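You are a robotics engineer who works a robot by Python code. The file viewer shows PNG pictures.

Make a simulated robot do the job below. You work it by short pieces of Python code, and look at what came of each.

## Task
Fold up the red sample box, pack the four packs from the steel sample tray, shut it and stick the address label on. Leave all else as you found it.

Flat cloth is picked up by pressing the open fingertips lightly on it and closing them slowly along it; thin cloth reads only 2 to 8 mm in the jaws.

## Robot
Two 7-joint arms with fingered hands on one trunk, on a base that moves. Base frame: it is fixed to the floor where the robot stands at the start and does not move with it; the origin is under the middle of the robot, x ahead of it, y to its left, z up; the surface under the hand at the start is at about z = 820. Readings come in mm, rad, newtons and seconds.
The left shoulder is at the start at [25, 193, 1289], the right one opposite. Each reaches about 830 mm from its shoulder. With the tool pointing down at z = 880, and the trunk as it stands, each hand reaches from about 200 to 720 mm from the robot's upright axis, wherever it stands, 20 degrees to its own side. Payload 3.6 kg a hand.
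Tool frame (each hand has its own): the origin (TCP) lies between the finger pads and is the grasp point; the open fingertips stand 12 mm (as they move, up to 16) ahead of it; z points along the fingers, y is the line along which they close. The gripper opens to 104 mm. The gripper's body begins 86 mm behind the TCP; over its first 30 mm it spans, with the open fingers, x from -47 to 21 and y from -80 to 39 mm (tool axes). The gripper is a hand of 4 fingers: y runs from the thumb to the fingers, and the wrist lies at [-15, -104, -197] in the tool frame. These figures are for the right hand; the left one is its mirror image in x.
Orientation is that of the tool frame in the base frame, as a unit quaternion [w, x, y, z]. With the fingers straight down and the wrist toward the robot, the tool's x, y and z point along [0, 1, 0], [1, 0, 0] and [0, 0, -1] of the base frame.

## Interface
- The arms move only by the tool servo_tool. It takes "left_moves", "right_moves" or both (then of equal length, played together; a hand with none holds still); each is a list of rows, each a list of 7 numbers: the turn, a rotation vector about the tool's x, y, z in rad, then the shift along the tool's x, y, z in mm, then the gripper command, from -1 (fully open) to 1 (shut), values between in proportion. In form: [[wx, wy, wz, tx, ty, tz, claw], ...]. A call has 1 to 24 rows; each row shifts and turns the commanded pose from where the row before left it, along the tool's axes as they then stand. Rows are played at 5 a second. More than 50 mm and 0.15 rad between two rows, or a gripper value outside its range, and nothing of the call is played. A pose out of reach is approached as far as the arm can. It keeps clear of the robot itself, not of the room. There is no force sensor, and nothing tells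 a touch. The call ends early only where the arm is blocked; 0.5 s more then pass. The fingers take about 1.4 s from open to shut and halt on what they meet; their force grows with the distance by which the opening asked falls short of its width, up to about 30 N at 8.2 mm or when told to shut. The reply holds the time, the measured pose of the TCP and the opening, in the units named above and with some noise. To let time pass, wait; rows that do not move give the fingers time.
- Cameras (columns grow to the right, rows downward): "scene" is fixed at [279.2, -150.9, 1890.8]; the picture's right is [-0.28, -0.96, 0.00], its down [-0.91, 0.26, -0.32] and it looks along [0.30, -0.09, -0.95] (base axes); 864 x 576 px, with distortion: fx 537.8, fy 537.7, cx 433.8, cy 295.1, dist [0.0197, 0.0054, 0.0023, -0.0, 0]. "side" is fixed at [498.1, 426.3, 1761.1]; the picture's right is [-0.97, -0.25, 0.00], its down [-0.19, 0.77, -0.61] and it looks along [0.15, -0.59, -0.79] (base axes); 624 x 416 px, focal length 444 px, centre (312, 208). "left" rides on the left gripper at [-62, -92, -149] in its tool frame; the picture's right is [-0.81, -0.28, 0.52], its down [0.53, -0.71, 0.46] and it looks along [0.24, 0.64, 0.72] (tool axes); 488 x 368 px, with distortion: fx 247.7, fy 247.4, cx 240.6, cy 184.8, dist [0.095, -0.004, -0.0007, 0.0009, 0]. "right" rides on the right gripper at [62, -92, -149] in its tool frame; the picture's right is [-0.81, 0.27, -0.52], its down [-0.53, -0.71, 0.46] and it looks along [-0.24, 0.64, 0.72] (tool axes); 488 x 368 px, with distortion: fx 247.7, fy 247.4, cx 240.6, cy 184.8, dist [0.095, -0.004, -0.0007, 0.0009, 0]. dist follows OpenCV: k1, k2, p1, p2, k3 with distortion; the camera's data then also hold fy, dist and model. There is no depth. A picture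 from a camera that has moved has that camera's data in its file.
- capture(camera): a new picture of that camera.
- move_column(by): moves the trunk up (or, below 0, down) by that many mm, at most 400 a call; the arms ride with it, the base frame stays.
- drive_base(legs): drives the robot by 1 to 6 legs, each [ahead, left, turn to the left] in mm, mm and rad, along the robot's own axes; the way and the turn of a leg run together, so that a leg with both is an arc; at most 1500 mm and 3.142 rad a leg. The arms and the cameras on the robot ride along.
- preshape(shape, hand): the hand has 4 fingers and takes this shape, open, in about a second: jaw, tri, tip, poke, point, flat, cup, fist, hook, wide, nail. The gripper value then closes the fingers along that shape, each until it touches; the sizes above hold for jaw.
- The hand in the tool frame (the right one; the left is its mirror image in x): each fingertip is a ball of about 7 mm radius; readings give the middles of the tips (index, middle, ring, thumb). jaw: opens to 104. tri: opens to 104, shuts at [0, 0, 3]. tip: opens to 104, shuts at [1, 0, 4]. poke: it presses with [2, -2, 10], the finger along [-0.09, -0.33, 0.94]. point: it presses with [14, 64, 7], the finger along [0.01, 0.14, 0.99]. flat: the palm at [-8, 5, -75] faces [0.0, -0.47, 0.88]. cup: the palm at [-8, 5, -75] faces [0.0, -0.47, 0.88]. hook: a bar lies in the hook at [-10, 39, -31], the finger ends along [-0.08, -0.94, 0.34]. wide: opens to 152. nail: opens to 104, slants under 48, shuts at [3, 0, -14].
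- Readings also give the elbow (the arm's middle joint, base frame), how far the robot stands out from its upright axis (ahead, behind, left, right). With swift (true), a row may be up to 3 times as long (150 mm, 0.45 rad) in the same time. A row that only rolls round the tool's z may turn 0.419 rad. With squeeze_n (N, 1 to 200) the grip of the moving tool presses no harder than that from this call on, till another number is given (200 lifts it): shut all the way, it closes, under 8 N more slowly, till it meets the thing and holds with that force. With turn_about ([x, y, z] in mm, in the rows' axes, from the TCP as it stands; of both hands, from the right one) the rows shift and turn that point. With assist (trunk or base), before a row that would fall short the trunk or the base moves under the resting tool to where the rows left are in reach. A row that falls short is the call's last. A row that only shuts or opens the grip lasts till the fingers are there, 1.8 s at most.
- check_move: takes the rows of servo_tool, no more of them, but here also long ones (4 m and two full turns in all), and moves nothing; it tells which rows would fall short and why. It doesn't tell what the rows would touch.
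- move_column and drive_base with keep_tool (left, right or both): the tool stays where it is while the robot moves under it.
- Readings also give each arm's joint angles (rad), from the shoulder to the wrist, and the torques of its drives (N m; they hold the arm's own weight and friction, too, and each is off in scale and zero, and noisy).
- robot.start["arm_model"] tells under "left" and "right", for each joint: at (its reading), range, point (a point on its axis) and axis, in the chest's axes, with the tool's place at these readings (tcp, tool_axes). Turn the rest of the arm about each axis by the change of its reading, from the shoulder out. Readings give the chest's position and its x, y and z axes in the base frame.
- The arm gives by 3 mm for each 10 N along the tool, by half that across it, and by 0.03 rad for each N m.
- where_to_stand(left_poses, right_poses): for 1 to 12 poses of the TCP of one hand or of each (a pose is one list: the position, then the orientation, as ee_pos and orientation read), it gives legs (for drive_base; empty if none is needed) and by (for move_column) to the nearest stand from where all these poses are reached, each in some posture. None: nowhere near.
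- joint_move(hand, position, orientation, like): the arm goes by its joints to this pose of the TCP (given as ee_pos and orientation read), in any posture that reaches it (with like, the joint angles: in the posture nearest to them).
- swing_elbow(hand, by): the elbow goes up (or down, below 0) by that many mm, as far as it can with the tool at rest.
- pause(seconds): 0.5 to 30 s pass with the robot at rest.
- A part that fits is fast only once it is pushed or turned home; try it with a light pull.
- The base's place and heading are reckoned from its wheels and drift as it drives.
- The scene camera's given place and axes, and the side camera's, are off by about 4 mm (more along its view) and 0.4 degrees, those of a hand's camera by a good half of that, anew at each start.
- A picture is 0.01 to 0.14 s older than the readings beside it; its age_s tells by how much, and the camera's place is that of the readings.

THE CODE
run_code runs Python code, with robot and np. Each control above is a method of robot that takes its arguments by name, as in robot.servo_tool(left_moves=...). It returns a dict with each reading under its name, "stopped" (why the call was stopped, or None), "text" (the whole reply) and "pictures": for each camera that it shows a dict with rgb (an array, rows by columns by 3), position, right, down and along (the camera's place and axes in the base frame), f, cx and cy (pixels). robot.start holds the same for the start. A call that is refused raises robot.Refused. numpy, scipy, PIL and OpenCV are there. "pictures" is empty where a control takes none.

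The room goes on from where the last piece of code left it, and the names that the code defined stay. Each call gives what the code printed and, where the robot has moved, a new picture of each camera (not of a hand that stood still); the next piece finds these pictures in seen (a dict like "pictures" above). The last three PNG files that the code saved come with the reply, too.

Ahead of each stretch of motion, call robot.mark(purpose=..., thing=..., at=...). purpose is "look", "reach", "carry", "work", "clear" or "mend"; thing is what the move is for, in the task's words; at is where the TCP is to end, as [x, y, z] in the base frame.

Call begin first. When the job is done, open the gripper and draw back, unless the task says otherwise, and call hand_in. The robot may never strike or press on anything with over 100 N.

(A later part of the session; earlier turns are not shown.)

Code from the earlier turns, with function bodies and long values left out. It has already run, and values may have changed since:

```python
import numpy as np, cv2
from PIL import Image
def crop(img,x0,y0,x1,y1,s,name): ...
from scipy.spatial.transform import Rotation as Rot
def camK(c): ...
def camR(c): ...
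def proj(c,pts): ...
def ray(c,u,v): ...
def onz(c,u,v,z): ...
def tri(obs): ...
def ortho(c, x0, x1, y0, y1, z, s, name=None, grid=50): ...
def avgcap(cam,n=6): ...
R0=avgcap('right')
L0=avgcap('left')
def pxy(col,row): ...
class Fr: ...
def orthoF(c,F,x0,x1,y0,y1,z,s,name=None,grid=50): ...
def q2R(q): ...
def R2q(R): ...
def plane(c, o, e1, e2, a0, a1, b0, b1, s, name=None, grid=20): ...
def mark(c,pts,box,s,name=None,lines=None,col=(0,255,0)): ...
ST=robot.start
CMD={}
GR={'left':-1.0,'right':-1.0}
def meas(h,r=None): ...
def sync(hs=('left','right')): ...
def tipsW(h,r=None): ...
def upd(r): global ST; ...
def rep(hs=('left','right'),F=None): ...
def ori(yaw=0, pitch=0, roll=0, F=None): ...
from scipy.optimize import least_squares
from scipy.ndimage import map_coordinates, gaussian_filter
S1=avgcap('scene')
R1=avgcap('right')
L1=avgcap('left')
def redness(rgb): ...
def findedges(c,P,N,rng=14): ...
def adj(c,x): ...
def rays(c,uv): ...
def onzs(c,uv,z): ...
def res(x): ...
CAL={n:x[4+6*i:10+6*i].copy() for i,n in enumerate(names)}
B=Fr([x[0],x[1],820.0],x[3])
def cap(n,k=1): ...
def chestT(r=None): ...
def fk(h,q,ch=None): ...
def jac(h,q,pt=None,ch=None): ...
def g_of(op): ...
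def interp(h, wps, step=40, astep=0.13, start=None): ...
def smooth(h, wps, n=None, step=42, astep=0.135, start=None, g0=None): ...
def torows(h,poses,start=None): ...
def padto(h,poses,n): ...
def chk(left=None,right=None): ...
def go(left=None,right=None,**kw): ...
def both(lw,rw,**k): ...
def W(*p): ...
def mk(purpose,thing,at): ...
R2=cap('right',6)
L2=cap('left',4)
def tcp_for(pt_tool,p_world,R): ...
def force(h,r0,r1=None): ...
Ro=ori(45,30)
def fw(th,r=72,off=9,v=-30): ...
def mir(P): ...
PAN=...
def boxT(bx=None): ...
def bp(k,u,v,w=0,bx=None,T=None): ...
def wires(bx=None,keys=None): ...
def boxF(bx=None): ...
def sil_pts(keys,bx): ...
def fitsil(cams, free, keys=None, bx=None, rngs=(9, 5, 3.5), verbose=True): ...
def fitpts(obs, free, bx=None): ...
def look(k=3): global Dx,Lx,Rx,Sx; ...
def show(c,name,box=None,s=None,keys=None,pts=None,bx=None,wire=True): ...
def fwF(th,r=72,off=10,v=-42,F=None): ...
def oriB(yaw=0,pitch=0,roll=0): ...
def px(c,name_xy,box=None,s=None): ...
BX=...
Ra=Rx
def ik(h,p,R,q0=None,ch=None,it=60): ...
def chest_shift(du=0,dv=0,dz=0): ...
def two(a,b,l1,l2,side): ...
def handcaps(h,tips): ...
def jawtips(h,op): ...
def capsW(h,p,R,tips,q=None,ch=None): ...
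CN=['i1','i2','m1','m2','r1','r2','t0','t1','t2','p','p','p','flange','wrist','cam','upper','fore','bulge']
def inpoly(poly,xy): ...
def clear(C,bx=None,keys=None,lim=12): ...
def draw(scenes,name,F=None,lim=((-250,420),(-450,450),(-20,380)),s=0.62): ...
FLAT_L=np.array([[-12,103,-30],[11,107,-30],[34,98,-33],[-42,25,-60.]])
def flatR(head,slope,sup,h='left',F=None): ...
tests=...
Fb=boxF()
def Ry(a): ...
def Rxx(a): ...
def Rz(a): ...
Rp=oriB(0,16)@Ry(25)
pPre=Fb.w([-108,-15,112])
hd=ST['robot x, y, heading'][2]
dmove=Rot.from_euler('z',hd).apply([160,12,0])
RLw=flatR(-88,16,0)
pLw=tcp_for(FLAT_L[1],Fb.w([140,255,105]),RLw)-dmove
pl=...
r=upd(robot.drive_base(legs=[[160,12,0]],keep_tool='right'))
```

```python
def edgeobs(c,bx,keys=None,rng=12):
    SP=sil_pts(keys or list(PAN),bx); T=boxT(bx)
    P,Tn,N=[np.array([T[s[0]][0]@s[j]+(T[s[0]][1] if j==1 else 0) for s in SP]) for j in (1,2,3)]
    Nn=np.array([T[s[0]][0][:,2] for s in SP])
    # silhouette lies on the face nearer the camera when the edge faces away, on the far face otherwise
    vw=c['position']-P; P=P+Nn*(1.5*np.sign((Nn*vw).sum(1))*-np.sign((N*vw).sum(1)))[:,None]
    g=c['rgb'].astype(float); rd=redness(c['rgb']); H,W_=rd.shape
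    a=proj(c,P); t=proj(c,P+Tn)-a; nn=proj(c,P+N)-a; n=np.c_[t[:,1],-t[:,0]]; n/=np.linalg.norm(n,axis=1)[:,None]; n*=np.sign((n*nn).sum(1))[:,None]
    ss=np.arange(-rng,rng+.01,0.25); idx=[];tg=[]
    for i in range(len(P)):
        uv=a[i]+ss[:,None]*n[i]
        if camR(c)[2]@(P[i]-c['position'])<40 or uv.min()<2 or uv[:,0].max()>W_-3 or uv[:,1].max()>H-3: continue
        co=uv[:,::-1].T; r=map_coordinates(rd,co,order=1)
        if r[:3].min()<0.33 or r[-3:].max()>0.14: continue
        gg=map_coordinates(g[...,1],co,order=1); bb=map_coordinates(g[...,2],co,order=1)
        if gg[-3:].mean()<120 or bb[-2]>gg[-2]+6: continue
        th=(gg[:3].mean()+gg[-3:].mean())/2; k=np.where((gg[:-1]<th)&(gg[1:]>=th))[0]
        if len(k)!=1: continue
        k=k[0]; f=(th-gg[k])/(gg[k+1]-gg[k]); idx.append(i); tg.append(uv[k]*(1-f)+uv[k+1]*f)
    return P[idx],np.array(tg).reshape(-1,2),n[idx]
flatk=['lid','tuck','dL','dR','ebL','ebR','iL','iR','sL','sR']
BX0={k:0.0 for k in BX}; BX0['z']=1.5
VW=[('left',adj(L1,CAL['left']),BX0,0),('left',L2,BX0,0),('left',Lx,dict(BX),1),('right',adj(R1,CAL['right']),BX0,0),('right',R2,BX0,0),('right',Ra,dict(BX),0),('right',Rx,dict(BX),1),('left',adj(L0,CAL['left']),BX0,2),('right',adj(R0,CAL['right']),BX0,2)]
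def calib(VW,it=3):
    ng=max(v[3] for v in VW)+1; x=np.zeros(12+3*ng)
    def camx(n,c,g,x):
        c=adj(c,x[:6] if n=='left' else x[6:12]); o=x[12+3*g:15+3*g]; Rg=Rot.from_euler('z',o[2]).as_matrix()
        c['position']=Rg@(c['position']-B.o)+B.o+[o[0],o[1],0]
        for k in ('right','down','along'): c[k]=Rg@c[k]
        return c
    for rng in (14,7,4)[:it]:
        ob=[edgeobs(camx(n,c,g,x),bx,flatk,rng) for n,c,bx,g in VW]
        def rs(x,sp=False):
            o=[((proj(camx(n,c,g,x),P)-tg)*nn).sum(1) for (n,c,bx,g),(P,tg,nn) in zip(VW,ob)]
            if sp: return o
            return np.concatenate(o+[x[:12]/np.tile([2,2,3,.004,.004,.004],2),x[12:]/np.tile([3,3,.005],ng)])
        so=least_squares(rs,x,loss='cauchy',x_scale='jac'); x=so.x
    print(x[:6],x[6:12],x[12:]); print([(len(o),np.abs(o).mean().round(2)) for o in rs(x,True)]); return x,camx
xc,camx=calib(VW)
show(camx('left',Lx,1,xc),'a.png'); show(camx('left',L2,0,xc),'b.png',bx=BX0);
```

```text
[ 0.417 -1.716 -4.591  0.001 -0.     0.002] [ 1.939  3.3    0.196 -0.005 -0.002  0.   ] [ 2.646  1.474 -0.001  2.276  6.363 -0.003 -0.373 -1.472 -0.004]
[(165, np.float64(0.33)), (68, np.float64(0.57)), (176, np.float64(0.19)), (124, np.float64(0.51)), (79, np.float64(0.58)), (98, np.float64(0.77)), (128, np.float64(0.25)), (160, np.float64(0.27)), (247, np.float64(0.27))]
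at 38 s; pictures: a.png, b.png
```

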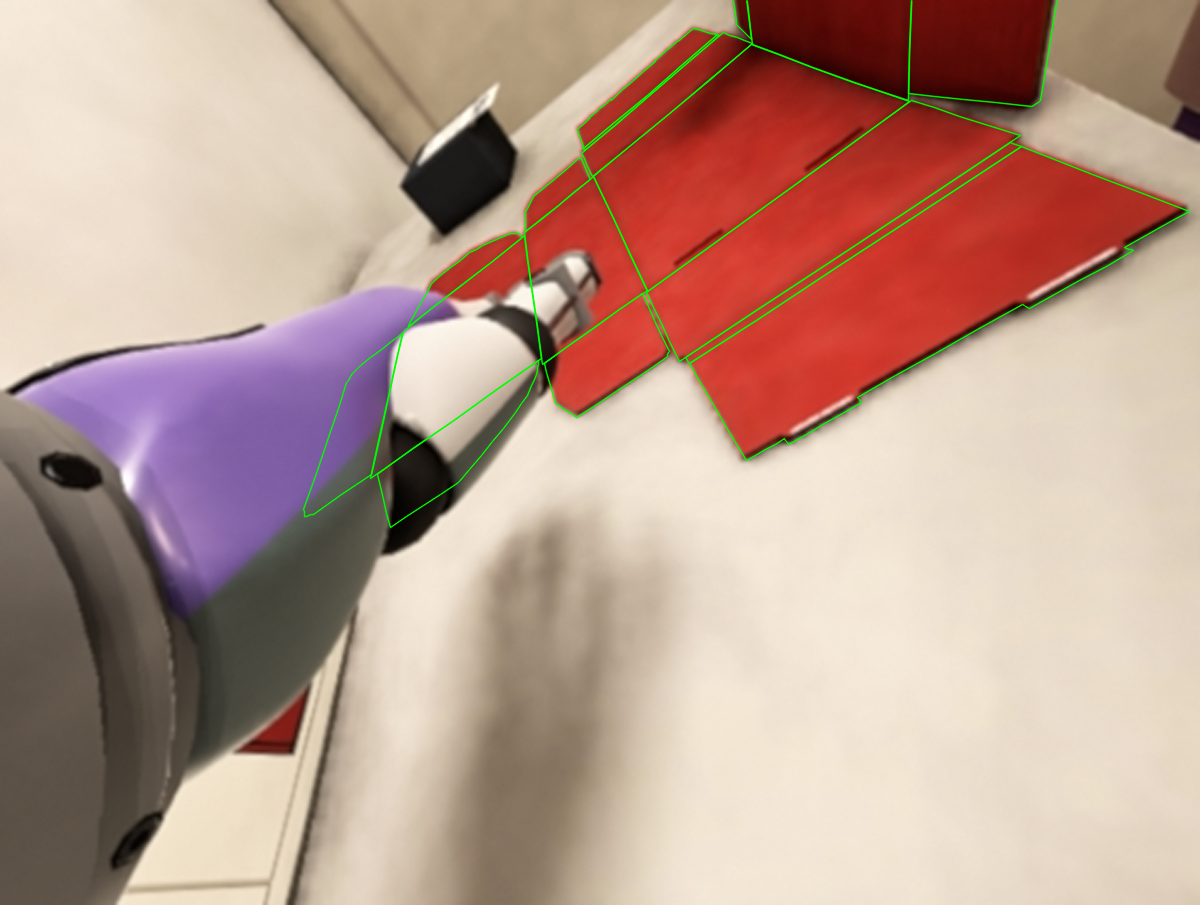

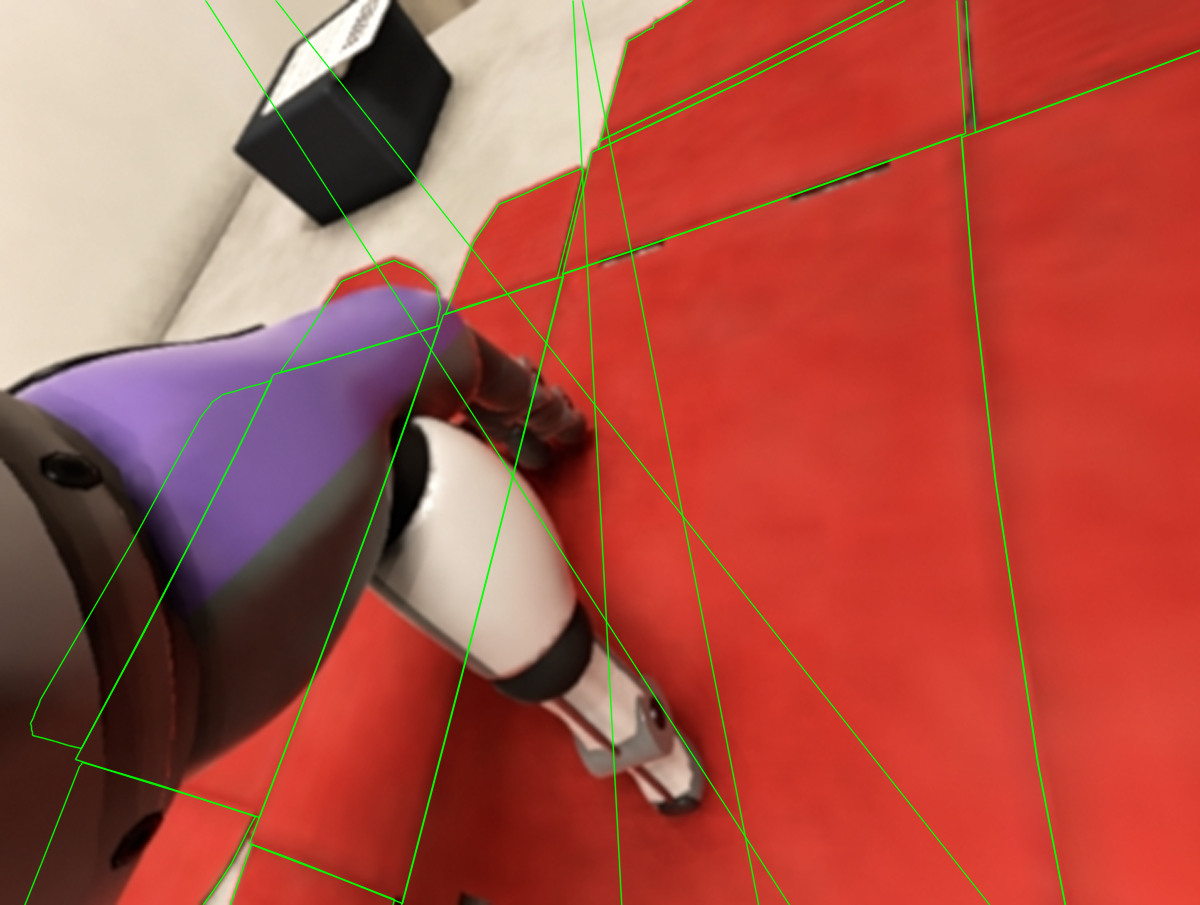

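```python
CAL['left']=CAL['left']+xc[:6]; CAL['right']=CAL['right']+xc[6:12]
Btrue=Fr(B.o.copy(),B.a); ODO=np.zeros(3)
def set_odo(d):
    global ODO,B
    ODO=np.array(d,float); B=Fr(Btrue.o-Rot.from_euler('z',-ODO[2]).apply([ODO[0],ODO[1],0]),Btrue.a-ODO[2])
def cap(n,k=1):
    c=adj(avgcap(n,k) if k>1 else robot.capture(camera=n)['pictures'][n],CAL[n])
    if n in ('scene','side'):
        Rg=Rot.from_euler('z',-ODO[2]).as_matrix()
        c['position']=Rg@(c['position']-Btrue.o-[ODO[0],ODO[1],0])+Btrue.o
        for a in ('right','down','along'): c[a]=Rg@c[a]
    return c
set_odo(xc[15:18])
_proj=proj
def proj(c,pts):
    pts=np.asarray(pts,float).reshape(-1,3); q=(pts-c['position'])@camR(c).T
    uv=_proj(c,pts); r2=(q[:,0]**2+q[:,1]**2)/q[:,2]**2; bad=(r2>9)
    if bad.any(): uv[bad]=np.array([c['cx'],c['cy']])+q[bad,:2]/np.linalg.norm(q[bad,:2],axis=1)[:,None]*1200
    return uv
FLAT_L=np.array(ST['left_fingertips'])
def flatR(head,phi,sup=0,h='left',F=None):
    R0=ori(head,phi,0,F or boxF()); fd=R0@np.array([0,0.785,0.619])
    return Rot.from_rotvec(fd*np.radians(-sup if h=='left' else sup)).as_matrix()@R0
Fb=boxF(); Rp=oriB(0,16)@Ry(25); pPin=Fb.w([-98.5,3,60])
p1=interp('right',[(Fb.w([-103,-5,80]),Rp,g_of(70)),(pPin,Rp,g_of(45),20)]); p1+=[(pPin,Rp,1.0)]
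lift=[]
for s in np.linspace(0,1,8)[1:]:
    h_=170*s; tl=np.interp(h_,[0,50,170],[0,17,41]); du=np.interp(h_,[0,50,110,170],[0,7,24,49]); th=np.radians(74+tl)
    lift.append((Fb.w([-82+du-60*np.cos(th),3,2+h_+60*np.sin(th)]),oriB(0,16-tl)@Ry(25),1.0))
r=chk(right=p1+lift)
```

```text
every row is in reach
right fingertips at the last pose, as now bent (base frame): [[530.0, -200.0, 1021.0], [524.0, -214.0, 1014.0], [519.0, -230.0, 1011.0], [425.0, -181.0, 1070.0]]
at 40 s; pictures: scene, side
```

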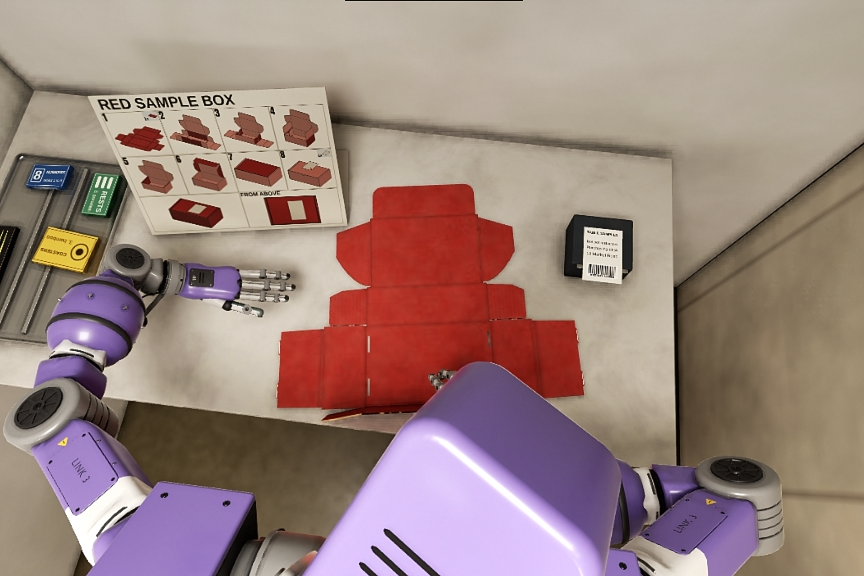

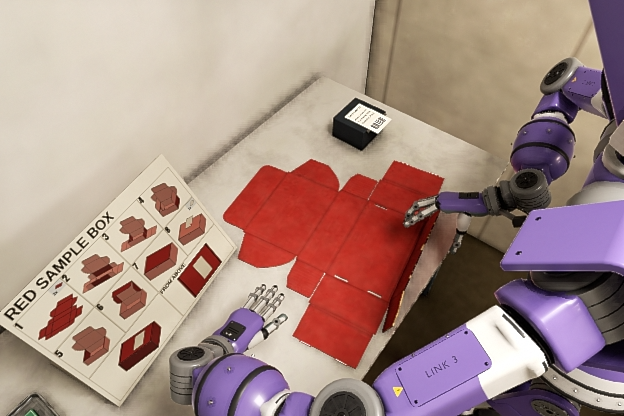

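```python
mk('reach','front wall of the red sample box',pPin)
go(right=p1,squeeze_n=12); rep(['right'],Fb)
if 0.5<ST['right_opening']<8 or ST['right_opening']<=0.5:
    mk('work','red sample box',lift[4][0])
    go(right=lift[:5]); rep(['right'],Fb); look()
    show(Dx,'a.png',wire=False); show(Lx,'b.png',wire=False); show(Sx,'c.png',wire=False)
```

```text
right tcp [-97.9   4.8  60.1] err [0.6 1.8 0.1] rot [ 0.3 -0.2  0.2] open 0.1 jaw
   tips [[-96.1, 13.6, 60.9], [-93.0, -3.3, 53.8], [-92.4, -19.7, 49.8], [-107.5, 6.0, 54.8]] tool [[8.1, 2.0, 3.6], [-10.5, 3.0, 3.3], [-27.0, 2.4, -0.2], [0.1, -10.7, 2.7]]
   q [1.018, 0.822, -2.004, 2.292, -0.62, -1.105, 2.103] tau [7.69, 3.22, 2.91, 5.86, -0.64, 0.11, 0.06] elb [-254. -365.  295.]
t 43.8 base [146.8, -53.0, -0.41] chest [153.1, -54.0, 1292.0] [0.8916, -0.3911, -0.2283]
right tcp [-39.5   7.2 181.7] err [-2.1  4.2  0.4] rot [ 0.  -0.2  0. ] open 0.1 jaw
   tips [[-38.8, 14.6, 180.8], [-39.1, -1.7, 173.4], [-40.4, -18.6, 169.8], [-51.3, 8.5, 181.7]] tool [[6.4, 0.9, 3.7], [-11.4, 2.6, 3.4], [-28.3, 2.2, -0.3], [-0.1, -11.4, 3.3]]
   q [1.667, 0.771, -1.789, 2.32, 0.88, -1.016, 1.754] tau [13.11, 0.66, 6.76, 2.25, -0.26, 0.4, 0.04] elb [-168. -368.  428.]
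t 45.4 base [146.8, -53.0, -0.41] chest [153.0, -54.0, 1292.0] [0.8916, -0.391, -0.2284]
at 45 s; pictures: scene, right, side, a.png, b.png, c.png
```

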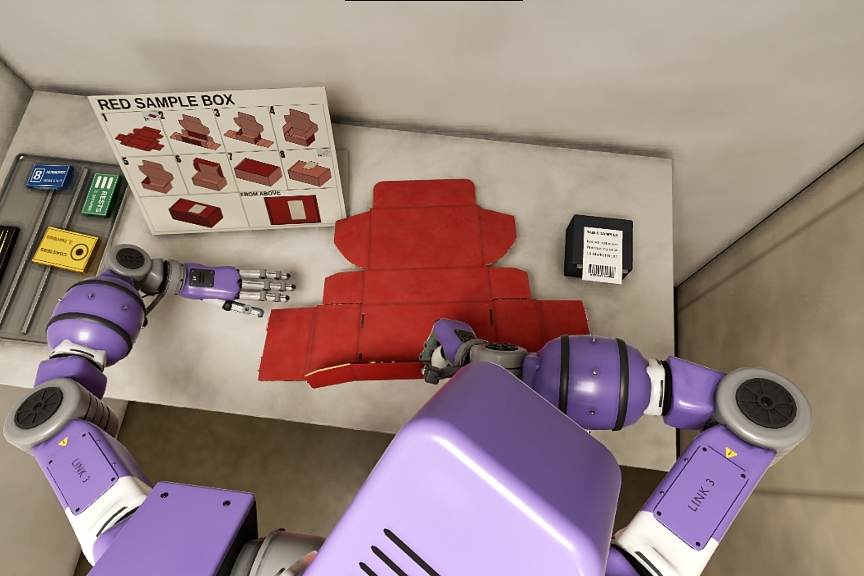

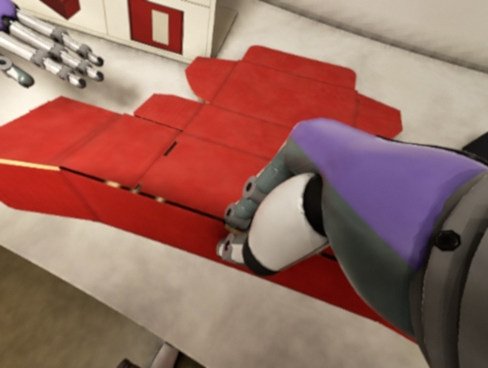

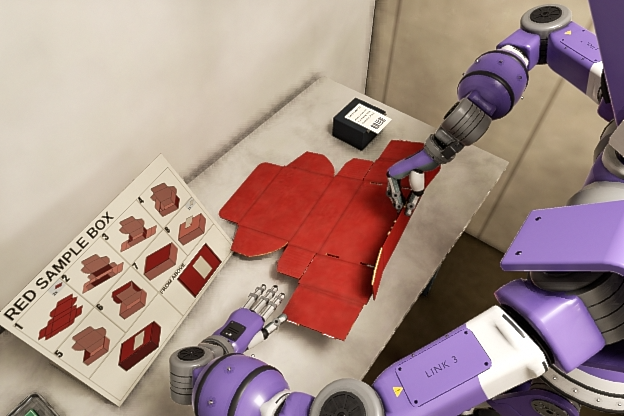

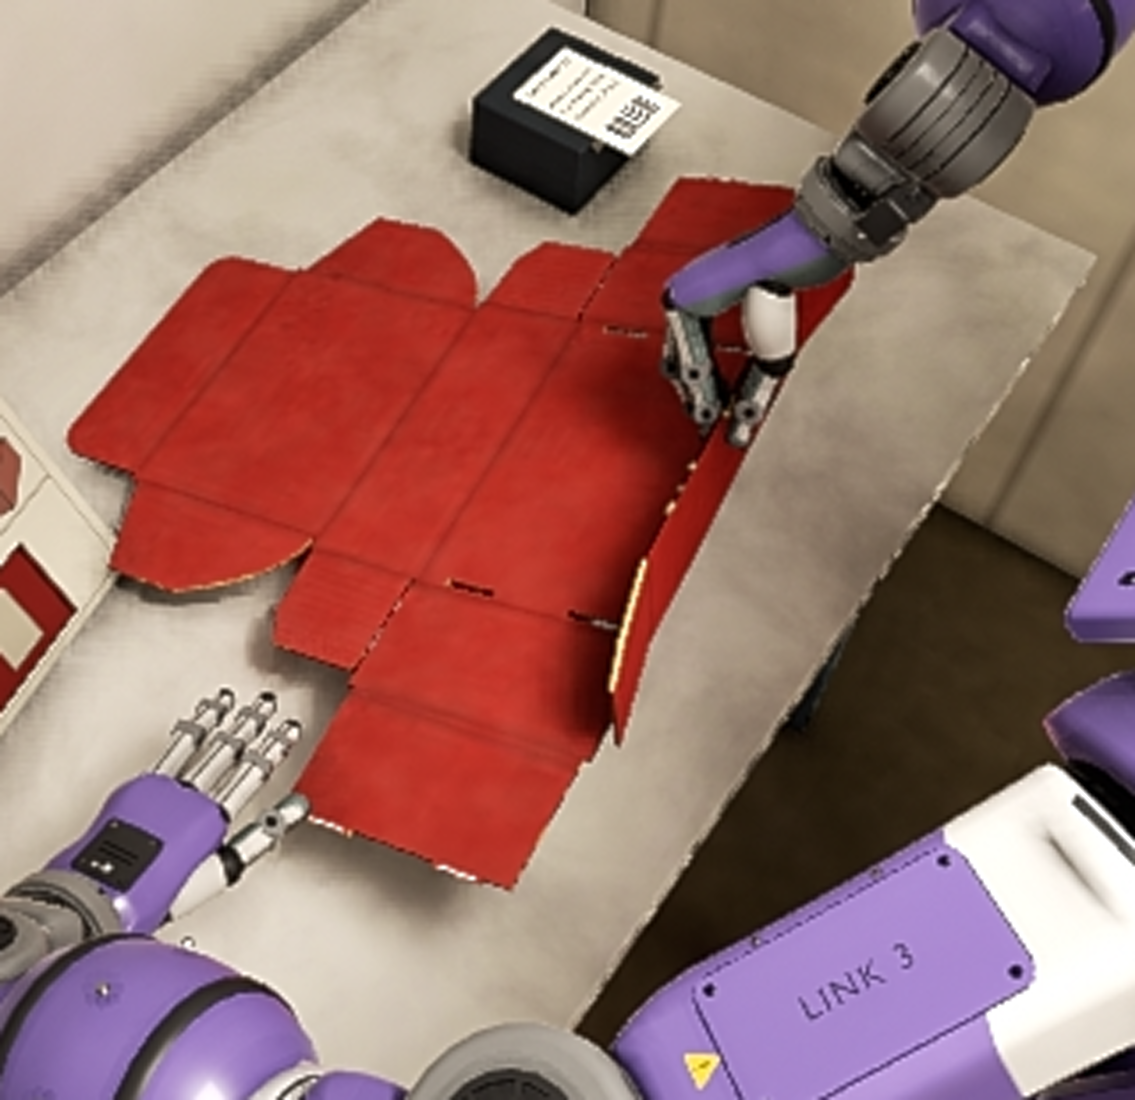

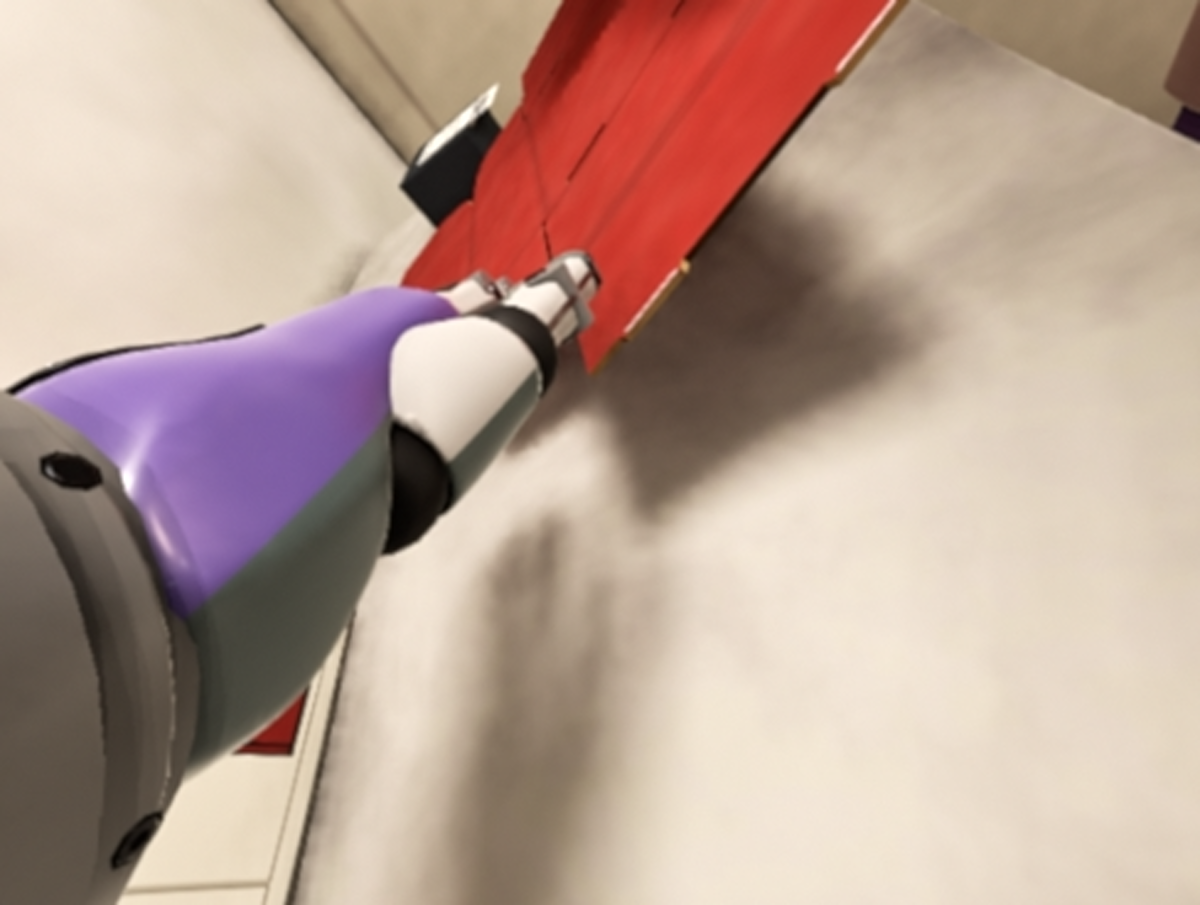

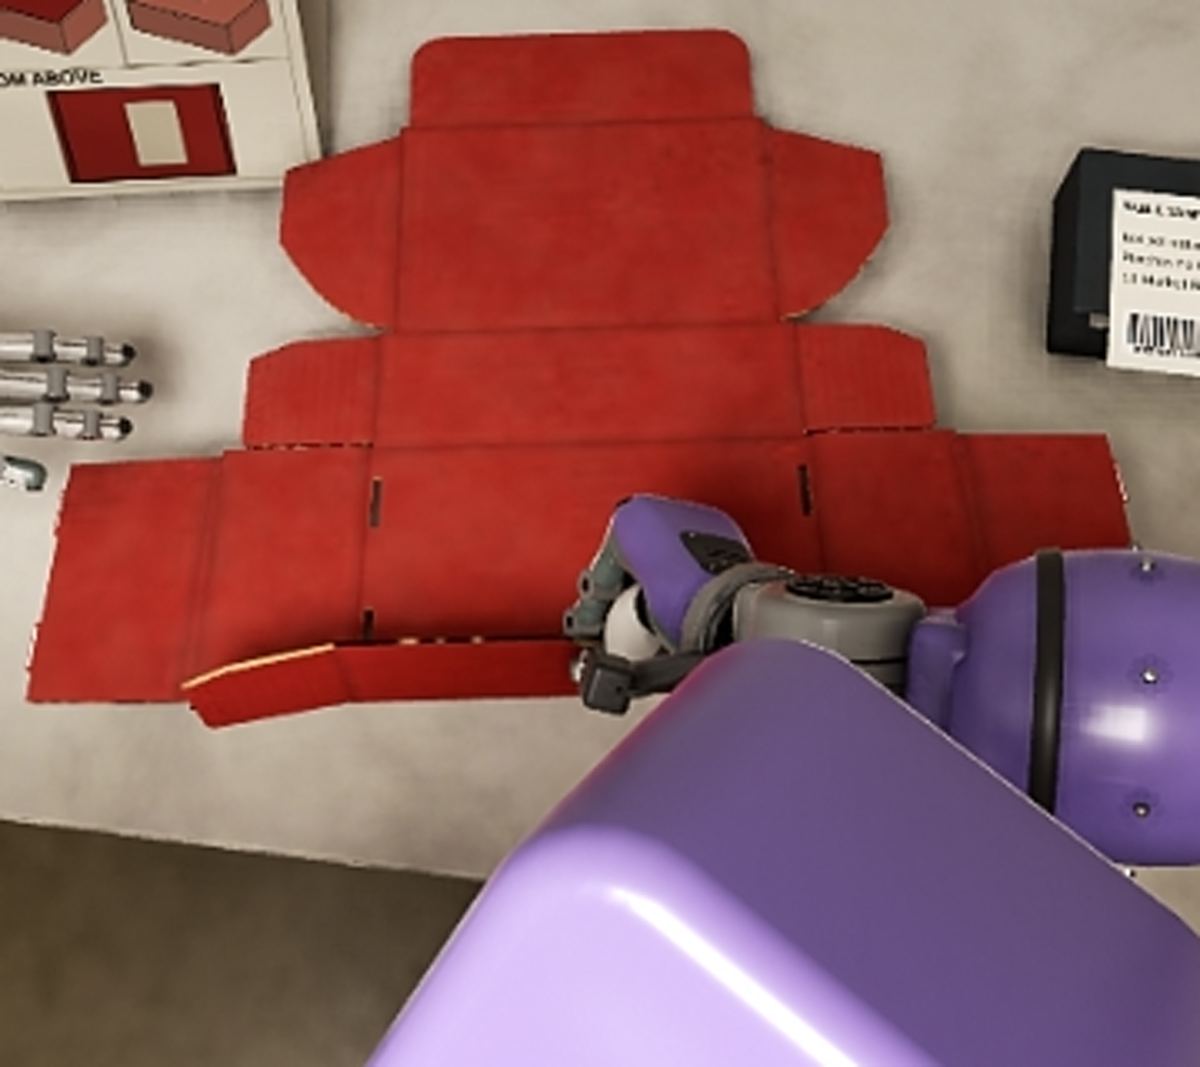

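```python
BXflat=dict(BX)
ob=[(Sx,'dL',(294,192),px(Sx,(286,173))),(Sx,'dR',(294,-192),px(Sx,(881,153))),(Sx,'lid',(327,118),px(Sx,(402,128))),(Sx,'lid',(327,-118),px(Sx,(762,118))),(Sx,'ebL',(148,204),px(Sx,(247,360))),(Sx,'ebR',(148,-204),px(Sx,(927,343))),(Sx,'iL',(76,301.5),px(Sx,(72,465))),(Sx,'iL',(-76,301.5),px(Sx,(28,702))),(Sx,'iR',(76,-301.5),px(Sx,(1106,435))),(Sx,'fw',(-165.5,126),px(Sx,(332,645))),(Sx,'fw',(-82,126),px(Sx,(352,703))),(Sx,'tuck',(404,0),px(Sx,(580,32))),
(Dx,'iL',(76,301.5),px(Dx,(297,818))),(Dx,'iL',(-76,301.5),px(Dx,(513,888))),(Dx,'dL',(294,192),px(Dx,(112,572))),(Dx,'ebL',(148,204),px(Dx,(276,640))),(Dx,'dR',(294,-192),px(Dx,(381,218))),(Dx,'iR',(76,-301.5),px(Dx,(680,178))),(Dx,'lid',(327,118),px(Dx,(132,474)))]
BX.update(z=90,tilt=15,u=50)
BX=fitpts(ob,['u','v','z','yaw','tilt','roll','bw','lid','tuck','sL','sR','fw'])
BX=fitsil([Sx,Dx,Rx],['u','v','z','yaw','tilt','roll','bw','lid','tuck','sL','sR'],keys=flatk,rngs=(5,3.5))
for k,p in (('bw',(82,126)),('lid',(165.5,118)),('ebL',(148,204)),('dL',(237,192)),('dL',(294,192)),('tuck',(404,0)),('iL',(76,301.5)),('fw',(-82,0))): print(k,p,Fb.l(bp(k,*p)).round(0),B.l(bp(k,*p)).round(0))
show(Dx,'a.png')
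Image.fromarray(cv2.resize(np.clip(128+(Sx['rgb'].astype(int)-S1['rgb']),0,255).astype(np.uint8)[70:300,60:420],None,fx=3,fy=3)).save('b.png')
```

```text
{'u': 52.2, 'v': -3.4, 'z': 95.4, 'yaw': 9.0, 'tilt': 21.1, 'roll': 0.1, 'bw': 14.2, 'lid': -7.1, 'tuck': 4.6, 'sL': 0.3, 'sR': 2.2, 'fw': 78.6} [-0.4 -0.5 -0.2  0.4 -0.1  0.4 -0.   0.3  0.4  0.4 -0.4 -0.6  0.1  2.7 -1.2  0.   0.5  0.6  0.5  0.   1.4 -0.3 -0.1  0.  -2.1 -1.6 -0.3  0.6 -0.8 -1.6 -0.5
  0.8 -0.1 -0.5  0.2 -0.5  0.4  1.1]
{'u': (53.9, 0.3), 'v': (-3.0, 0.4), 'z': (97.1, 1.0), 'yaw': (9.0, 0.1), 'tilt': (17.7, 0.3), 'roll': (0.2, 0.1), 'bw': (2.5, 0.9), 'lid': (3.1, 0.9), 'tuck': (0.1, 0.5), 'sL': (0.0, 0.3), 'sR': (0.2, 0.5)} n [236, 215, 186] rms 0.57
bw (82, 126) [106. 126.  73.] [111. 134.  73.]
lid (165.5, 118) [186. 117.  51.] [192. 138.  51.]
ebL (148, 204) [170. 203.  56.] [162. 221.  56.]
dL (237, 192) [257. 190.  36.] [250. 222.  36.]
dL (294, 192) [313. 190.  24.] [305. 231.  24.]
tuck (404, 0) [418.  -3.   1.] [441.  58.   1.]
iL (76, 301.5) [102. 301.  75.] [ 78. 306.  75.]
fw (-82, 0) [-52.   1. 122.] [-23. -15. 122.]
at 45 s; pictures: a.png, b.png
```

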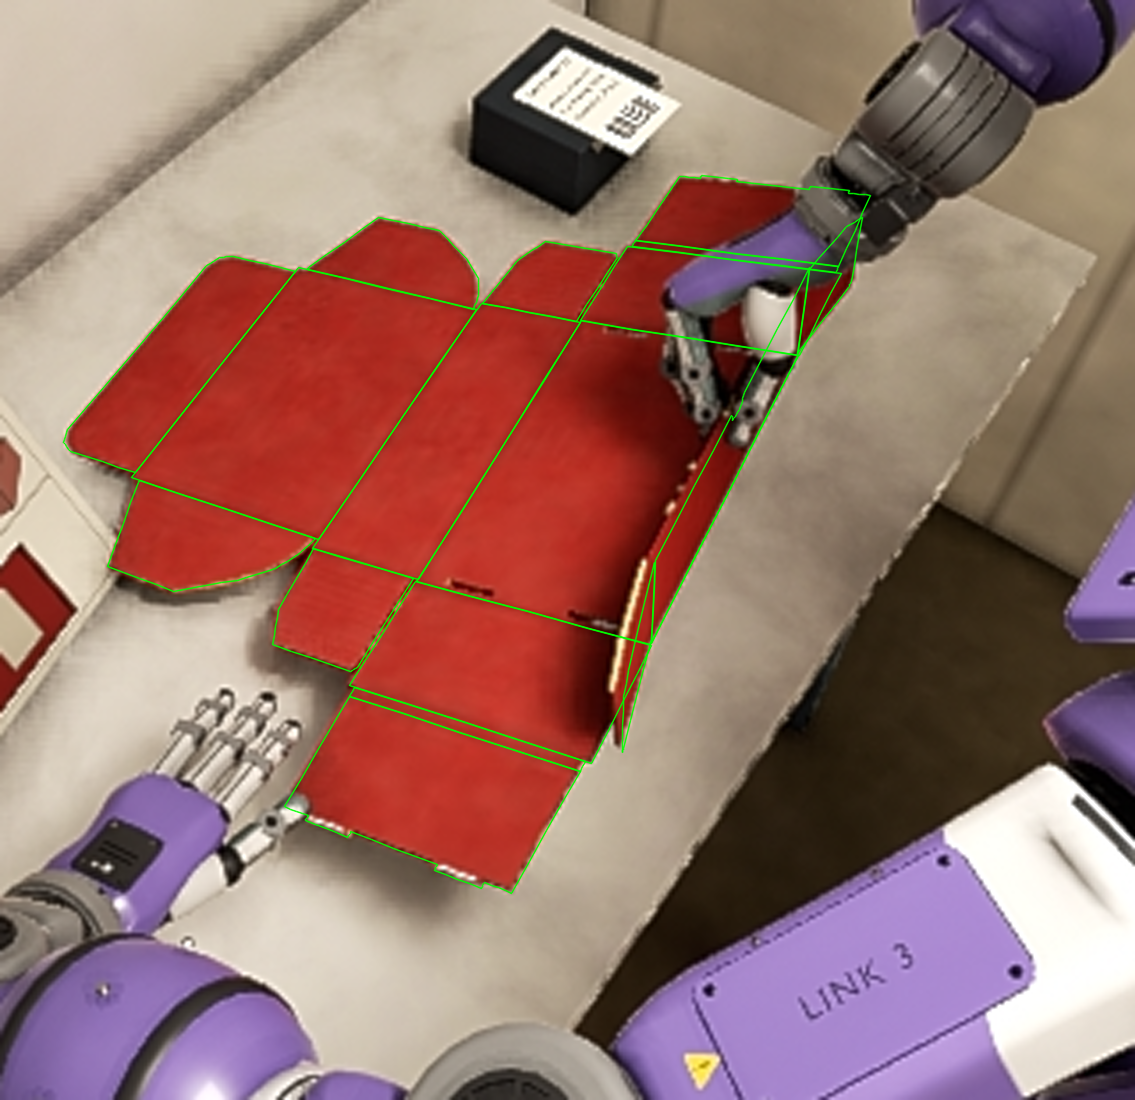

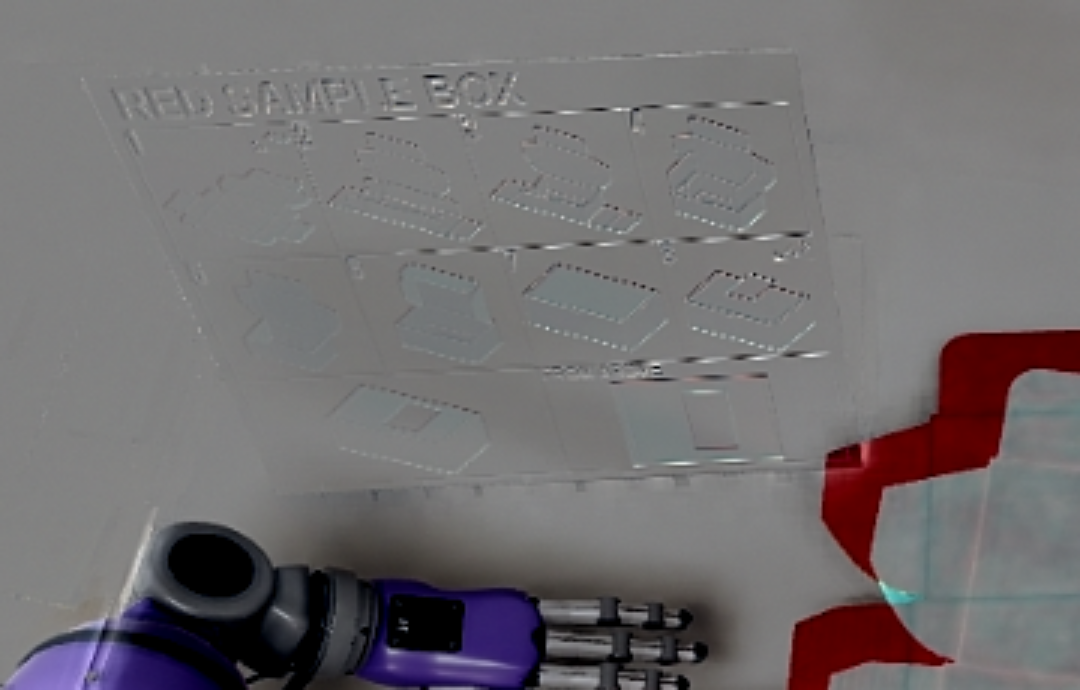

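```python
def chk(left=None,right=None,quiet=False):
    kw={}; n=max(len(left or []),len(right or []))
    for h,ps in (('left',left),('right',right)):
        if ps:
            ps=padto(h,ps,n)
            if n>24: ps=[ps[int(round(i))] for i in np.linspace(0,n-1,24)]
            kw[h+'_moves']=torows(h,ps)
    r=robot.check_move(**kw); t=[l for l in r['text'].split('\n') if 'fingertips at the last' not in l]; print(' | '.join(t)); return 'short' not in r['text']
BXf=dict(BXflat); BXf.update(u=-5,v=-5,yaw=3)
Ff=boxF(BXf)
def xf(F0,F1,pose,d=(0,0,0)):
    return (F1.w(F0.l(pose[0])+d),F1.R@F0.R.T@pose[1])
pRl=xf(Fb,Ff,CMD['right'],(-14,0,0))
RLu=flatR(-86,22,0,F=Ff)
MID=FLAT_L[1]
pR=smooth('right',[(pRl[0],pRl[1],None)],n=4)
pL=padto('left',[],2)+smooth('left',[(tcp_for(MID,Ff.w([168,255,45]),RLu),RLu,None),(tcp_for(MID,Ff.w([166,215,14]),RLu),RLu,None),(tcp_for(MID,Ff.w([164,95,13]),RLu),RLu,None)])
bxl=dict(BX); o=B.l(Ff.w(Fb.l(B.w([BX['u'],BX['v'],0]))+[-14,0,0])); bxl.update(u=o[0],v=o[1],yaw=BX['yaw']-6.5)
def flatcaps(h,p,R,q=None):
    m=np.array([1,1,1] if h=='right' else [-1,1,1]); t=FLAT_L*[-1,1,1]; C=[]
    for i,mc in enumerate([(11,30,-72),(-11,32,-77),(-33,28,-76)]):
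        mc=np.array(mc,float); j=(mc+t[i])/2; C+=[(mc,j,9.5),(j,t[i],8)]
    b=np.array([8,-22,-96.]); mid=b+(t[3]-b)*0.38; j=b+(t[3]-b)*0.76; C+=[(b,mid,15),(mid,j,9),(j,t[3],8)]
    C=[(a*m,b*m,r) for a,b,r in C]+handcaps(h,jawtips(h,100))[9:]
    C=[(p+R@a,p+R@b,r) for a,b,r in C]
    if q is not None:
        pts=fk(h,q)[2]; C+=[(pts[1],pts[3],50),(pts[3],pts[5],42),(pts[3]*0.42+pts[5]*0.58,pts[3]*0.35+pts[5]*0.65,62)]
    return C
q=None
for i,(p,R,g) in enumerate(pL):
    q,e=ik('left',p,R,q); print(i,round(e,1),q.round(2),clear(flatcaps('left',p,R,q),bxl if i>=3 else BX,lim=8))
ok=chk(left=pL,right=pR)
```

```text
0 0.0 [ 0.99  1.03 -1.08  0.93  2.3  -1.27 -1.87] {}
1 0.0 [ 0.99  1.03 -1.08  0.93  2.3  -1.27 -1.87] {}
2 0.0 [ 1.06  0.83 -1.08  0.54  2.3  -1.44 -2.04] {}
3 24.4 [ 1.1   0.64 -1.04  0.19  2.27 -1.55 -2.22] {}
4 33.8 [ 1.06  0.58 -1.01  0.19  2.27 -1.49 -2.25] {}
5 24.1 [ 1.04  0.53 -0.99  0.19  2.25 -1.46 -2.24] {'table/i2': 3, 'table/m2': 6, 'table/r2': 7}
6 12.3 [ 1.05  0.47 -0.98  0.19  2.24 -1.43 -2.22] {'table/i2': 3, 'table/m2': 5, 'table/r2': 7}
7 1.3 [ 1.05  0.41 -0.99  0.19  2.23 -1.39 -2.19] {'ebL/m1': 6, 'ebL/p': 1, 'table/i2': 3, 'table/m2': 5, 'table/r2': 7}
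8 0.0 [ 0.99  0.46 -0.99  0.42  2.23 -1.28 -2.08] {'ebL/m1': 4, 'ebL/p': -7, 'table/i2': 3, 'table/m2': 5, 'table/r2': 7}
left hand would fall short: row 4, 5 (row 4: the arm is stretched; short by 31.0 mm and 0.07 rad; another posture of the arm reaches the last pose; with assist the robot looks for a place from which the rows are in reach)
at 45 s; pictures: scene, side
```

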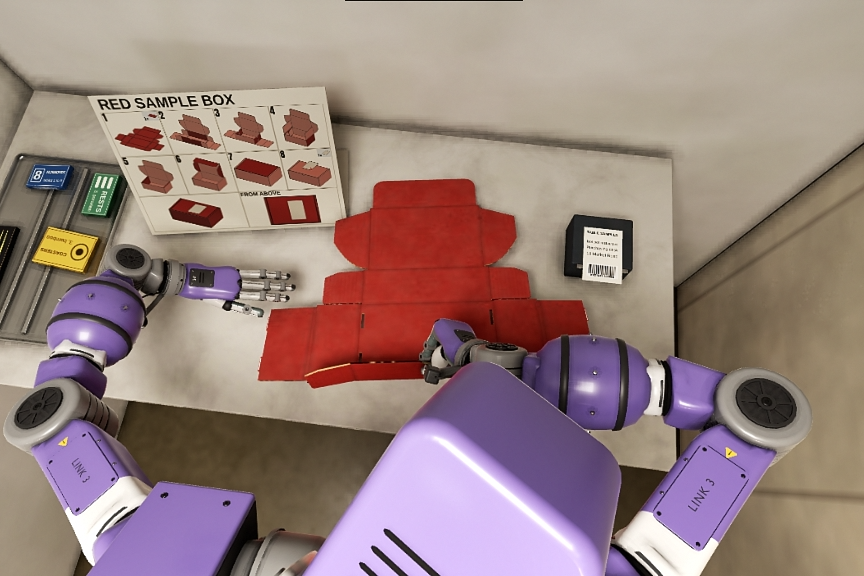

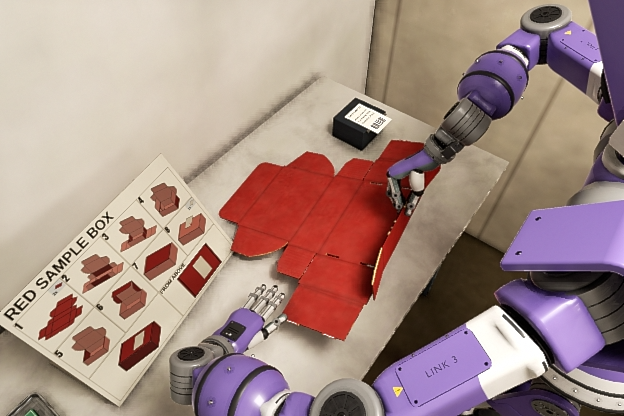

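```python
Ra_=flatR(-72,20,0,F=Ff); Rb_=flatR(-82,22,0,F=Ff)
pL=padto('left',[],2)+smooth('left',[(tcp_for(MID,Ff.w([166,250,55]),flatR(-80,16,0,F=Ff)),flatR(-80,16,0,F=Ff),None),(tcp_for(MID,Ff.w([160,222,17]),Ra_),Ra_,None),(tcp_for(MID,Ff.w([160,165,13]),Ra_),Ra_,None),(tcp_for(MID,Ff.w([166,95,13]),Rb_),Rb_,None)])
q=None
for i,(p,R,g) in enumerate(pL):
    q,e=ik('left',p,R,q); print(i,round(e,1),q.round(2),clear(flatcaps('left',p,R,q),bxl if i>=3 else BX,lim=8))
p,R,g=pL[-1]; b=dict(BXf,bw=20); print(clear(flatcaps('left',p,R,q),b,lim=15))
ok=chk(left=pL,right=pR)
if ok:
    mk('reach','back wall of the red sample box',pL[-1][0])
    go(left=pL,right=pR); rep(F=Ff); look()
    BX=fitsil([Sx,Dx,Rx],['u','v','z','yaw','tilt','roll','bw','lid','tuck','sL','sR'],keys=flatk,bx=bxl,rngs=(10,5,3.5))
    show(Dx,'a.png'); show(Lx,'b.png')
```

```text
0 0.0 [ 0.99  1.03 -1.08  0.93  2.3  -1.27 -1.87] {}
1 0.0 [ 0.99  1.03 -1.08  0.93  2.3  -1.27 -1.87] {}
2 0.0 [ 1.01  0.92 -1.08  0.75  2.3  -1.31 -1.93] {'iL/t2': 7}
3 0.0 [ 1.02  0.76 -1.06  0.5   2.33 -1.36 -2.05] {}
4 0.0 [ 0.87  0.78 -1.    0.63  2.41 -1.2  -2.04] {}
5 0.0 [ 0.79  0.82 -0.99  0.84  2.43 -1.04 -1.97] {'table/i2': 5, 'table/m2': 7}
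6 0.0 [ 0.8   0.78 -1.02  0.9   2.39 -0.97 -1.93] {'iL/p': 3, 'table/i2': 3, 'table/m2': 5, 'table/r2': 7}
7 0.0 [ 0.89  0.65 -1.06  0.76  2.36 -1.07 -1.97] {'ebL/m1': 6, 'ebL/p': -1, 'table/i2': 3, 'table/m2': 5, 'table/r2': 6}
8 0.0 [ 0.93  0.58 -1.07  0.66  2.34 -1.12 -2.  ] {'ebL/m1': 5, 'ebL/p': -7, 'iL/cam': 5, 'table/i2': 3, 'table/m2': 5, 'table/r2': 7}
{'bw/i1': 6, 'bw/i2': -5, 'bw/m1': 3, 'bw/m2': -2, 'bw/t2': 10, 'lid/m1': 11, 'lid/m2': 1, 'lid/r2': 11, 'ebL/i1': -10, 'ebL/i2': -9, 'ebL/m1': -9, 'ebL/m2': -6, 'ebL/r1': 12, 'ebL/t0': -2, 'ebL/t1': 1, 'ebL/t2': 0, 'ebL/p': -2, 'dL/m1': -1, 'dL/m2': -1, 'dL/r1': -1, 'dL/r2': 2, 'table/i1': 13, 'table/i2': 3, 'table/m2': 5, 'table/r2': 7, 'table/t2': 13}
every row is in reach
left tcp [143.6 182.8 -44.4] err [ 0.4 -1.1 -0.4] rot [-0.2  0.1 -0.3] open 0.1 flat
   tips [[142.8, 101.7, 15.3], [165.9, 93.9, 12.9], [187.8, 107.4, 14.3], [108.2, 142.6, 21.1]] tool [[-11.8, 96.9, -25.0], [10.1, 106.0, -18.7], [33.6, 96.9, -24.0], [-40.6, 57.2, -47.3]]
   q [0.922, 0.569, -1.035, 0.648, 2.309, -1.136, -1.995] tau [13.13, 5.1, 3.43, 3.69, 0.85, -0.39, 0.24] elb [-104.  340.  266.]
right tcp [-53.4   5.7 181.3] err [-2.   2.7 -0. ] rot [0.2 0.2 0.3] open 0.1 jaw
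   tips [[-52.8, 13.0, 180.5], [-53.0, -3.2, 173.0], [-54.3, -20.1, 169.3], [-64.3, 8.4, 182.3]] tool [[6.4, 0.9, 3.7], [-11.4, 2.6, 3.4], [-28.3, 2.2, -0.3], [1.7, -10.7, 2.9]]
   q [1.606, 0.737, -1.794, 2.494, 0.712, -1.208, 2.042] tau [12.14, 1.38, 5.77, 2.49, -0.31, 0.37, -0.02] elb [ -86. -379.  415.]
t 47.6 base [146.8, -53.0, -0.41] chest [153.1, -54.1, 1292.0] [0.8916, -0.391, -0.2284]
{'u': (6.4, 0.3), 'v': (-4.9, 0.6), 'z': (97.6, 1.4), 'yaw': (2.6, 0.1), 'tilt': (16.4, 0.4), 'roll': (0.4, 0.1), 'bw': (0.9, 1.5), 'lid': (3.4, 1.4), 'tuck': (0.4, 0.6), 'sL': (0.4, 0.5), 'sR': (-0.0, 0.6)} n [191, 198, 148] rms 0.6
at 48 s; pictures: scene, right, left, side, a.png, b.png
```

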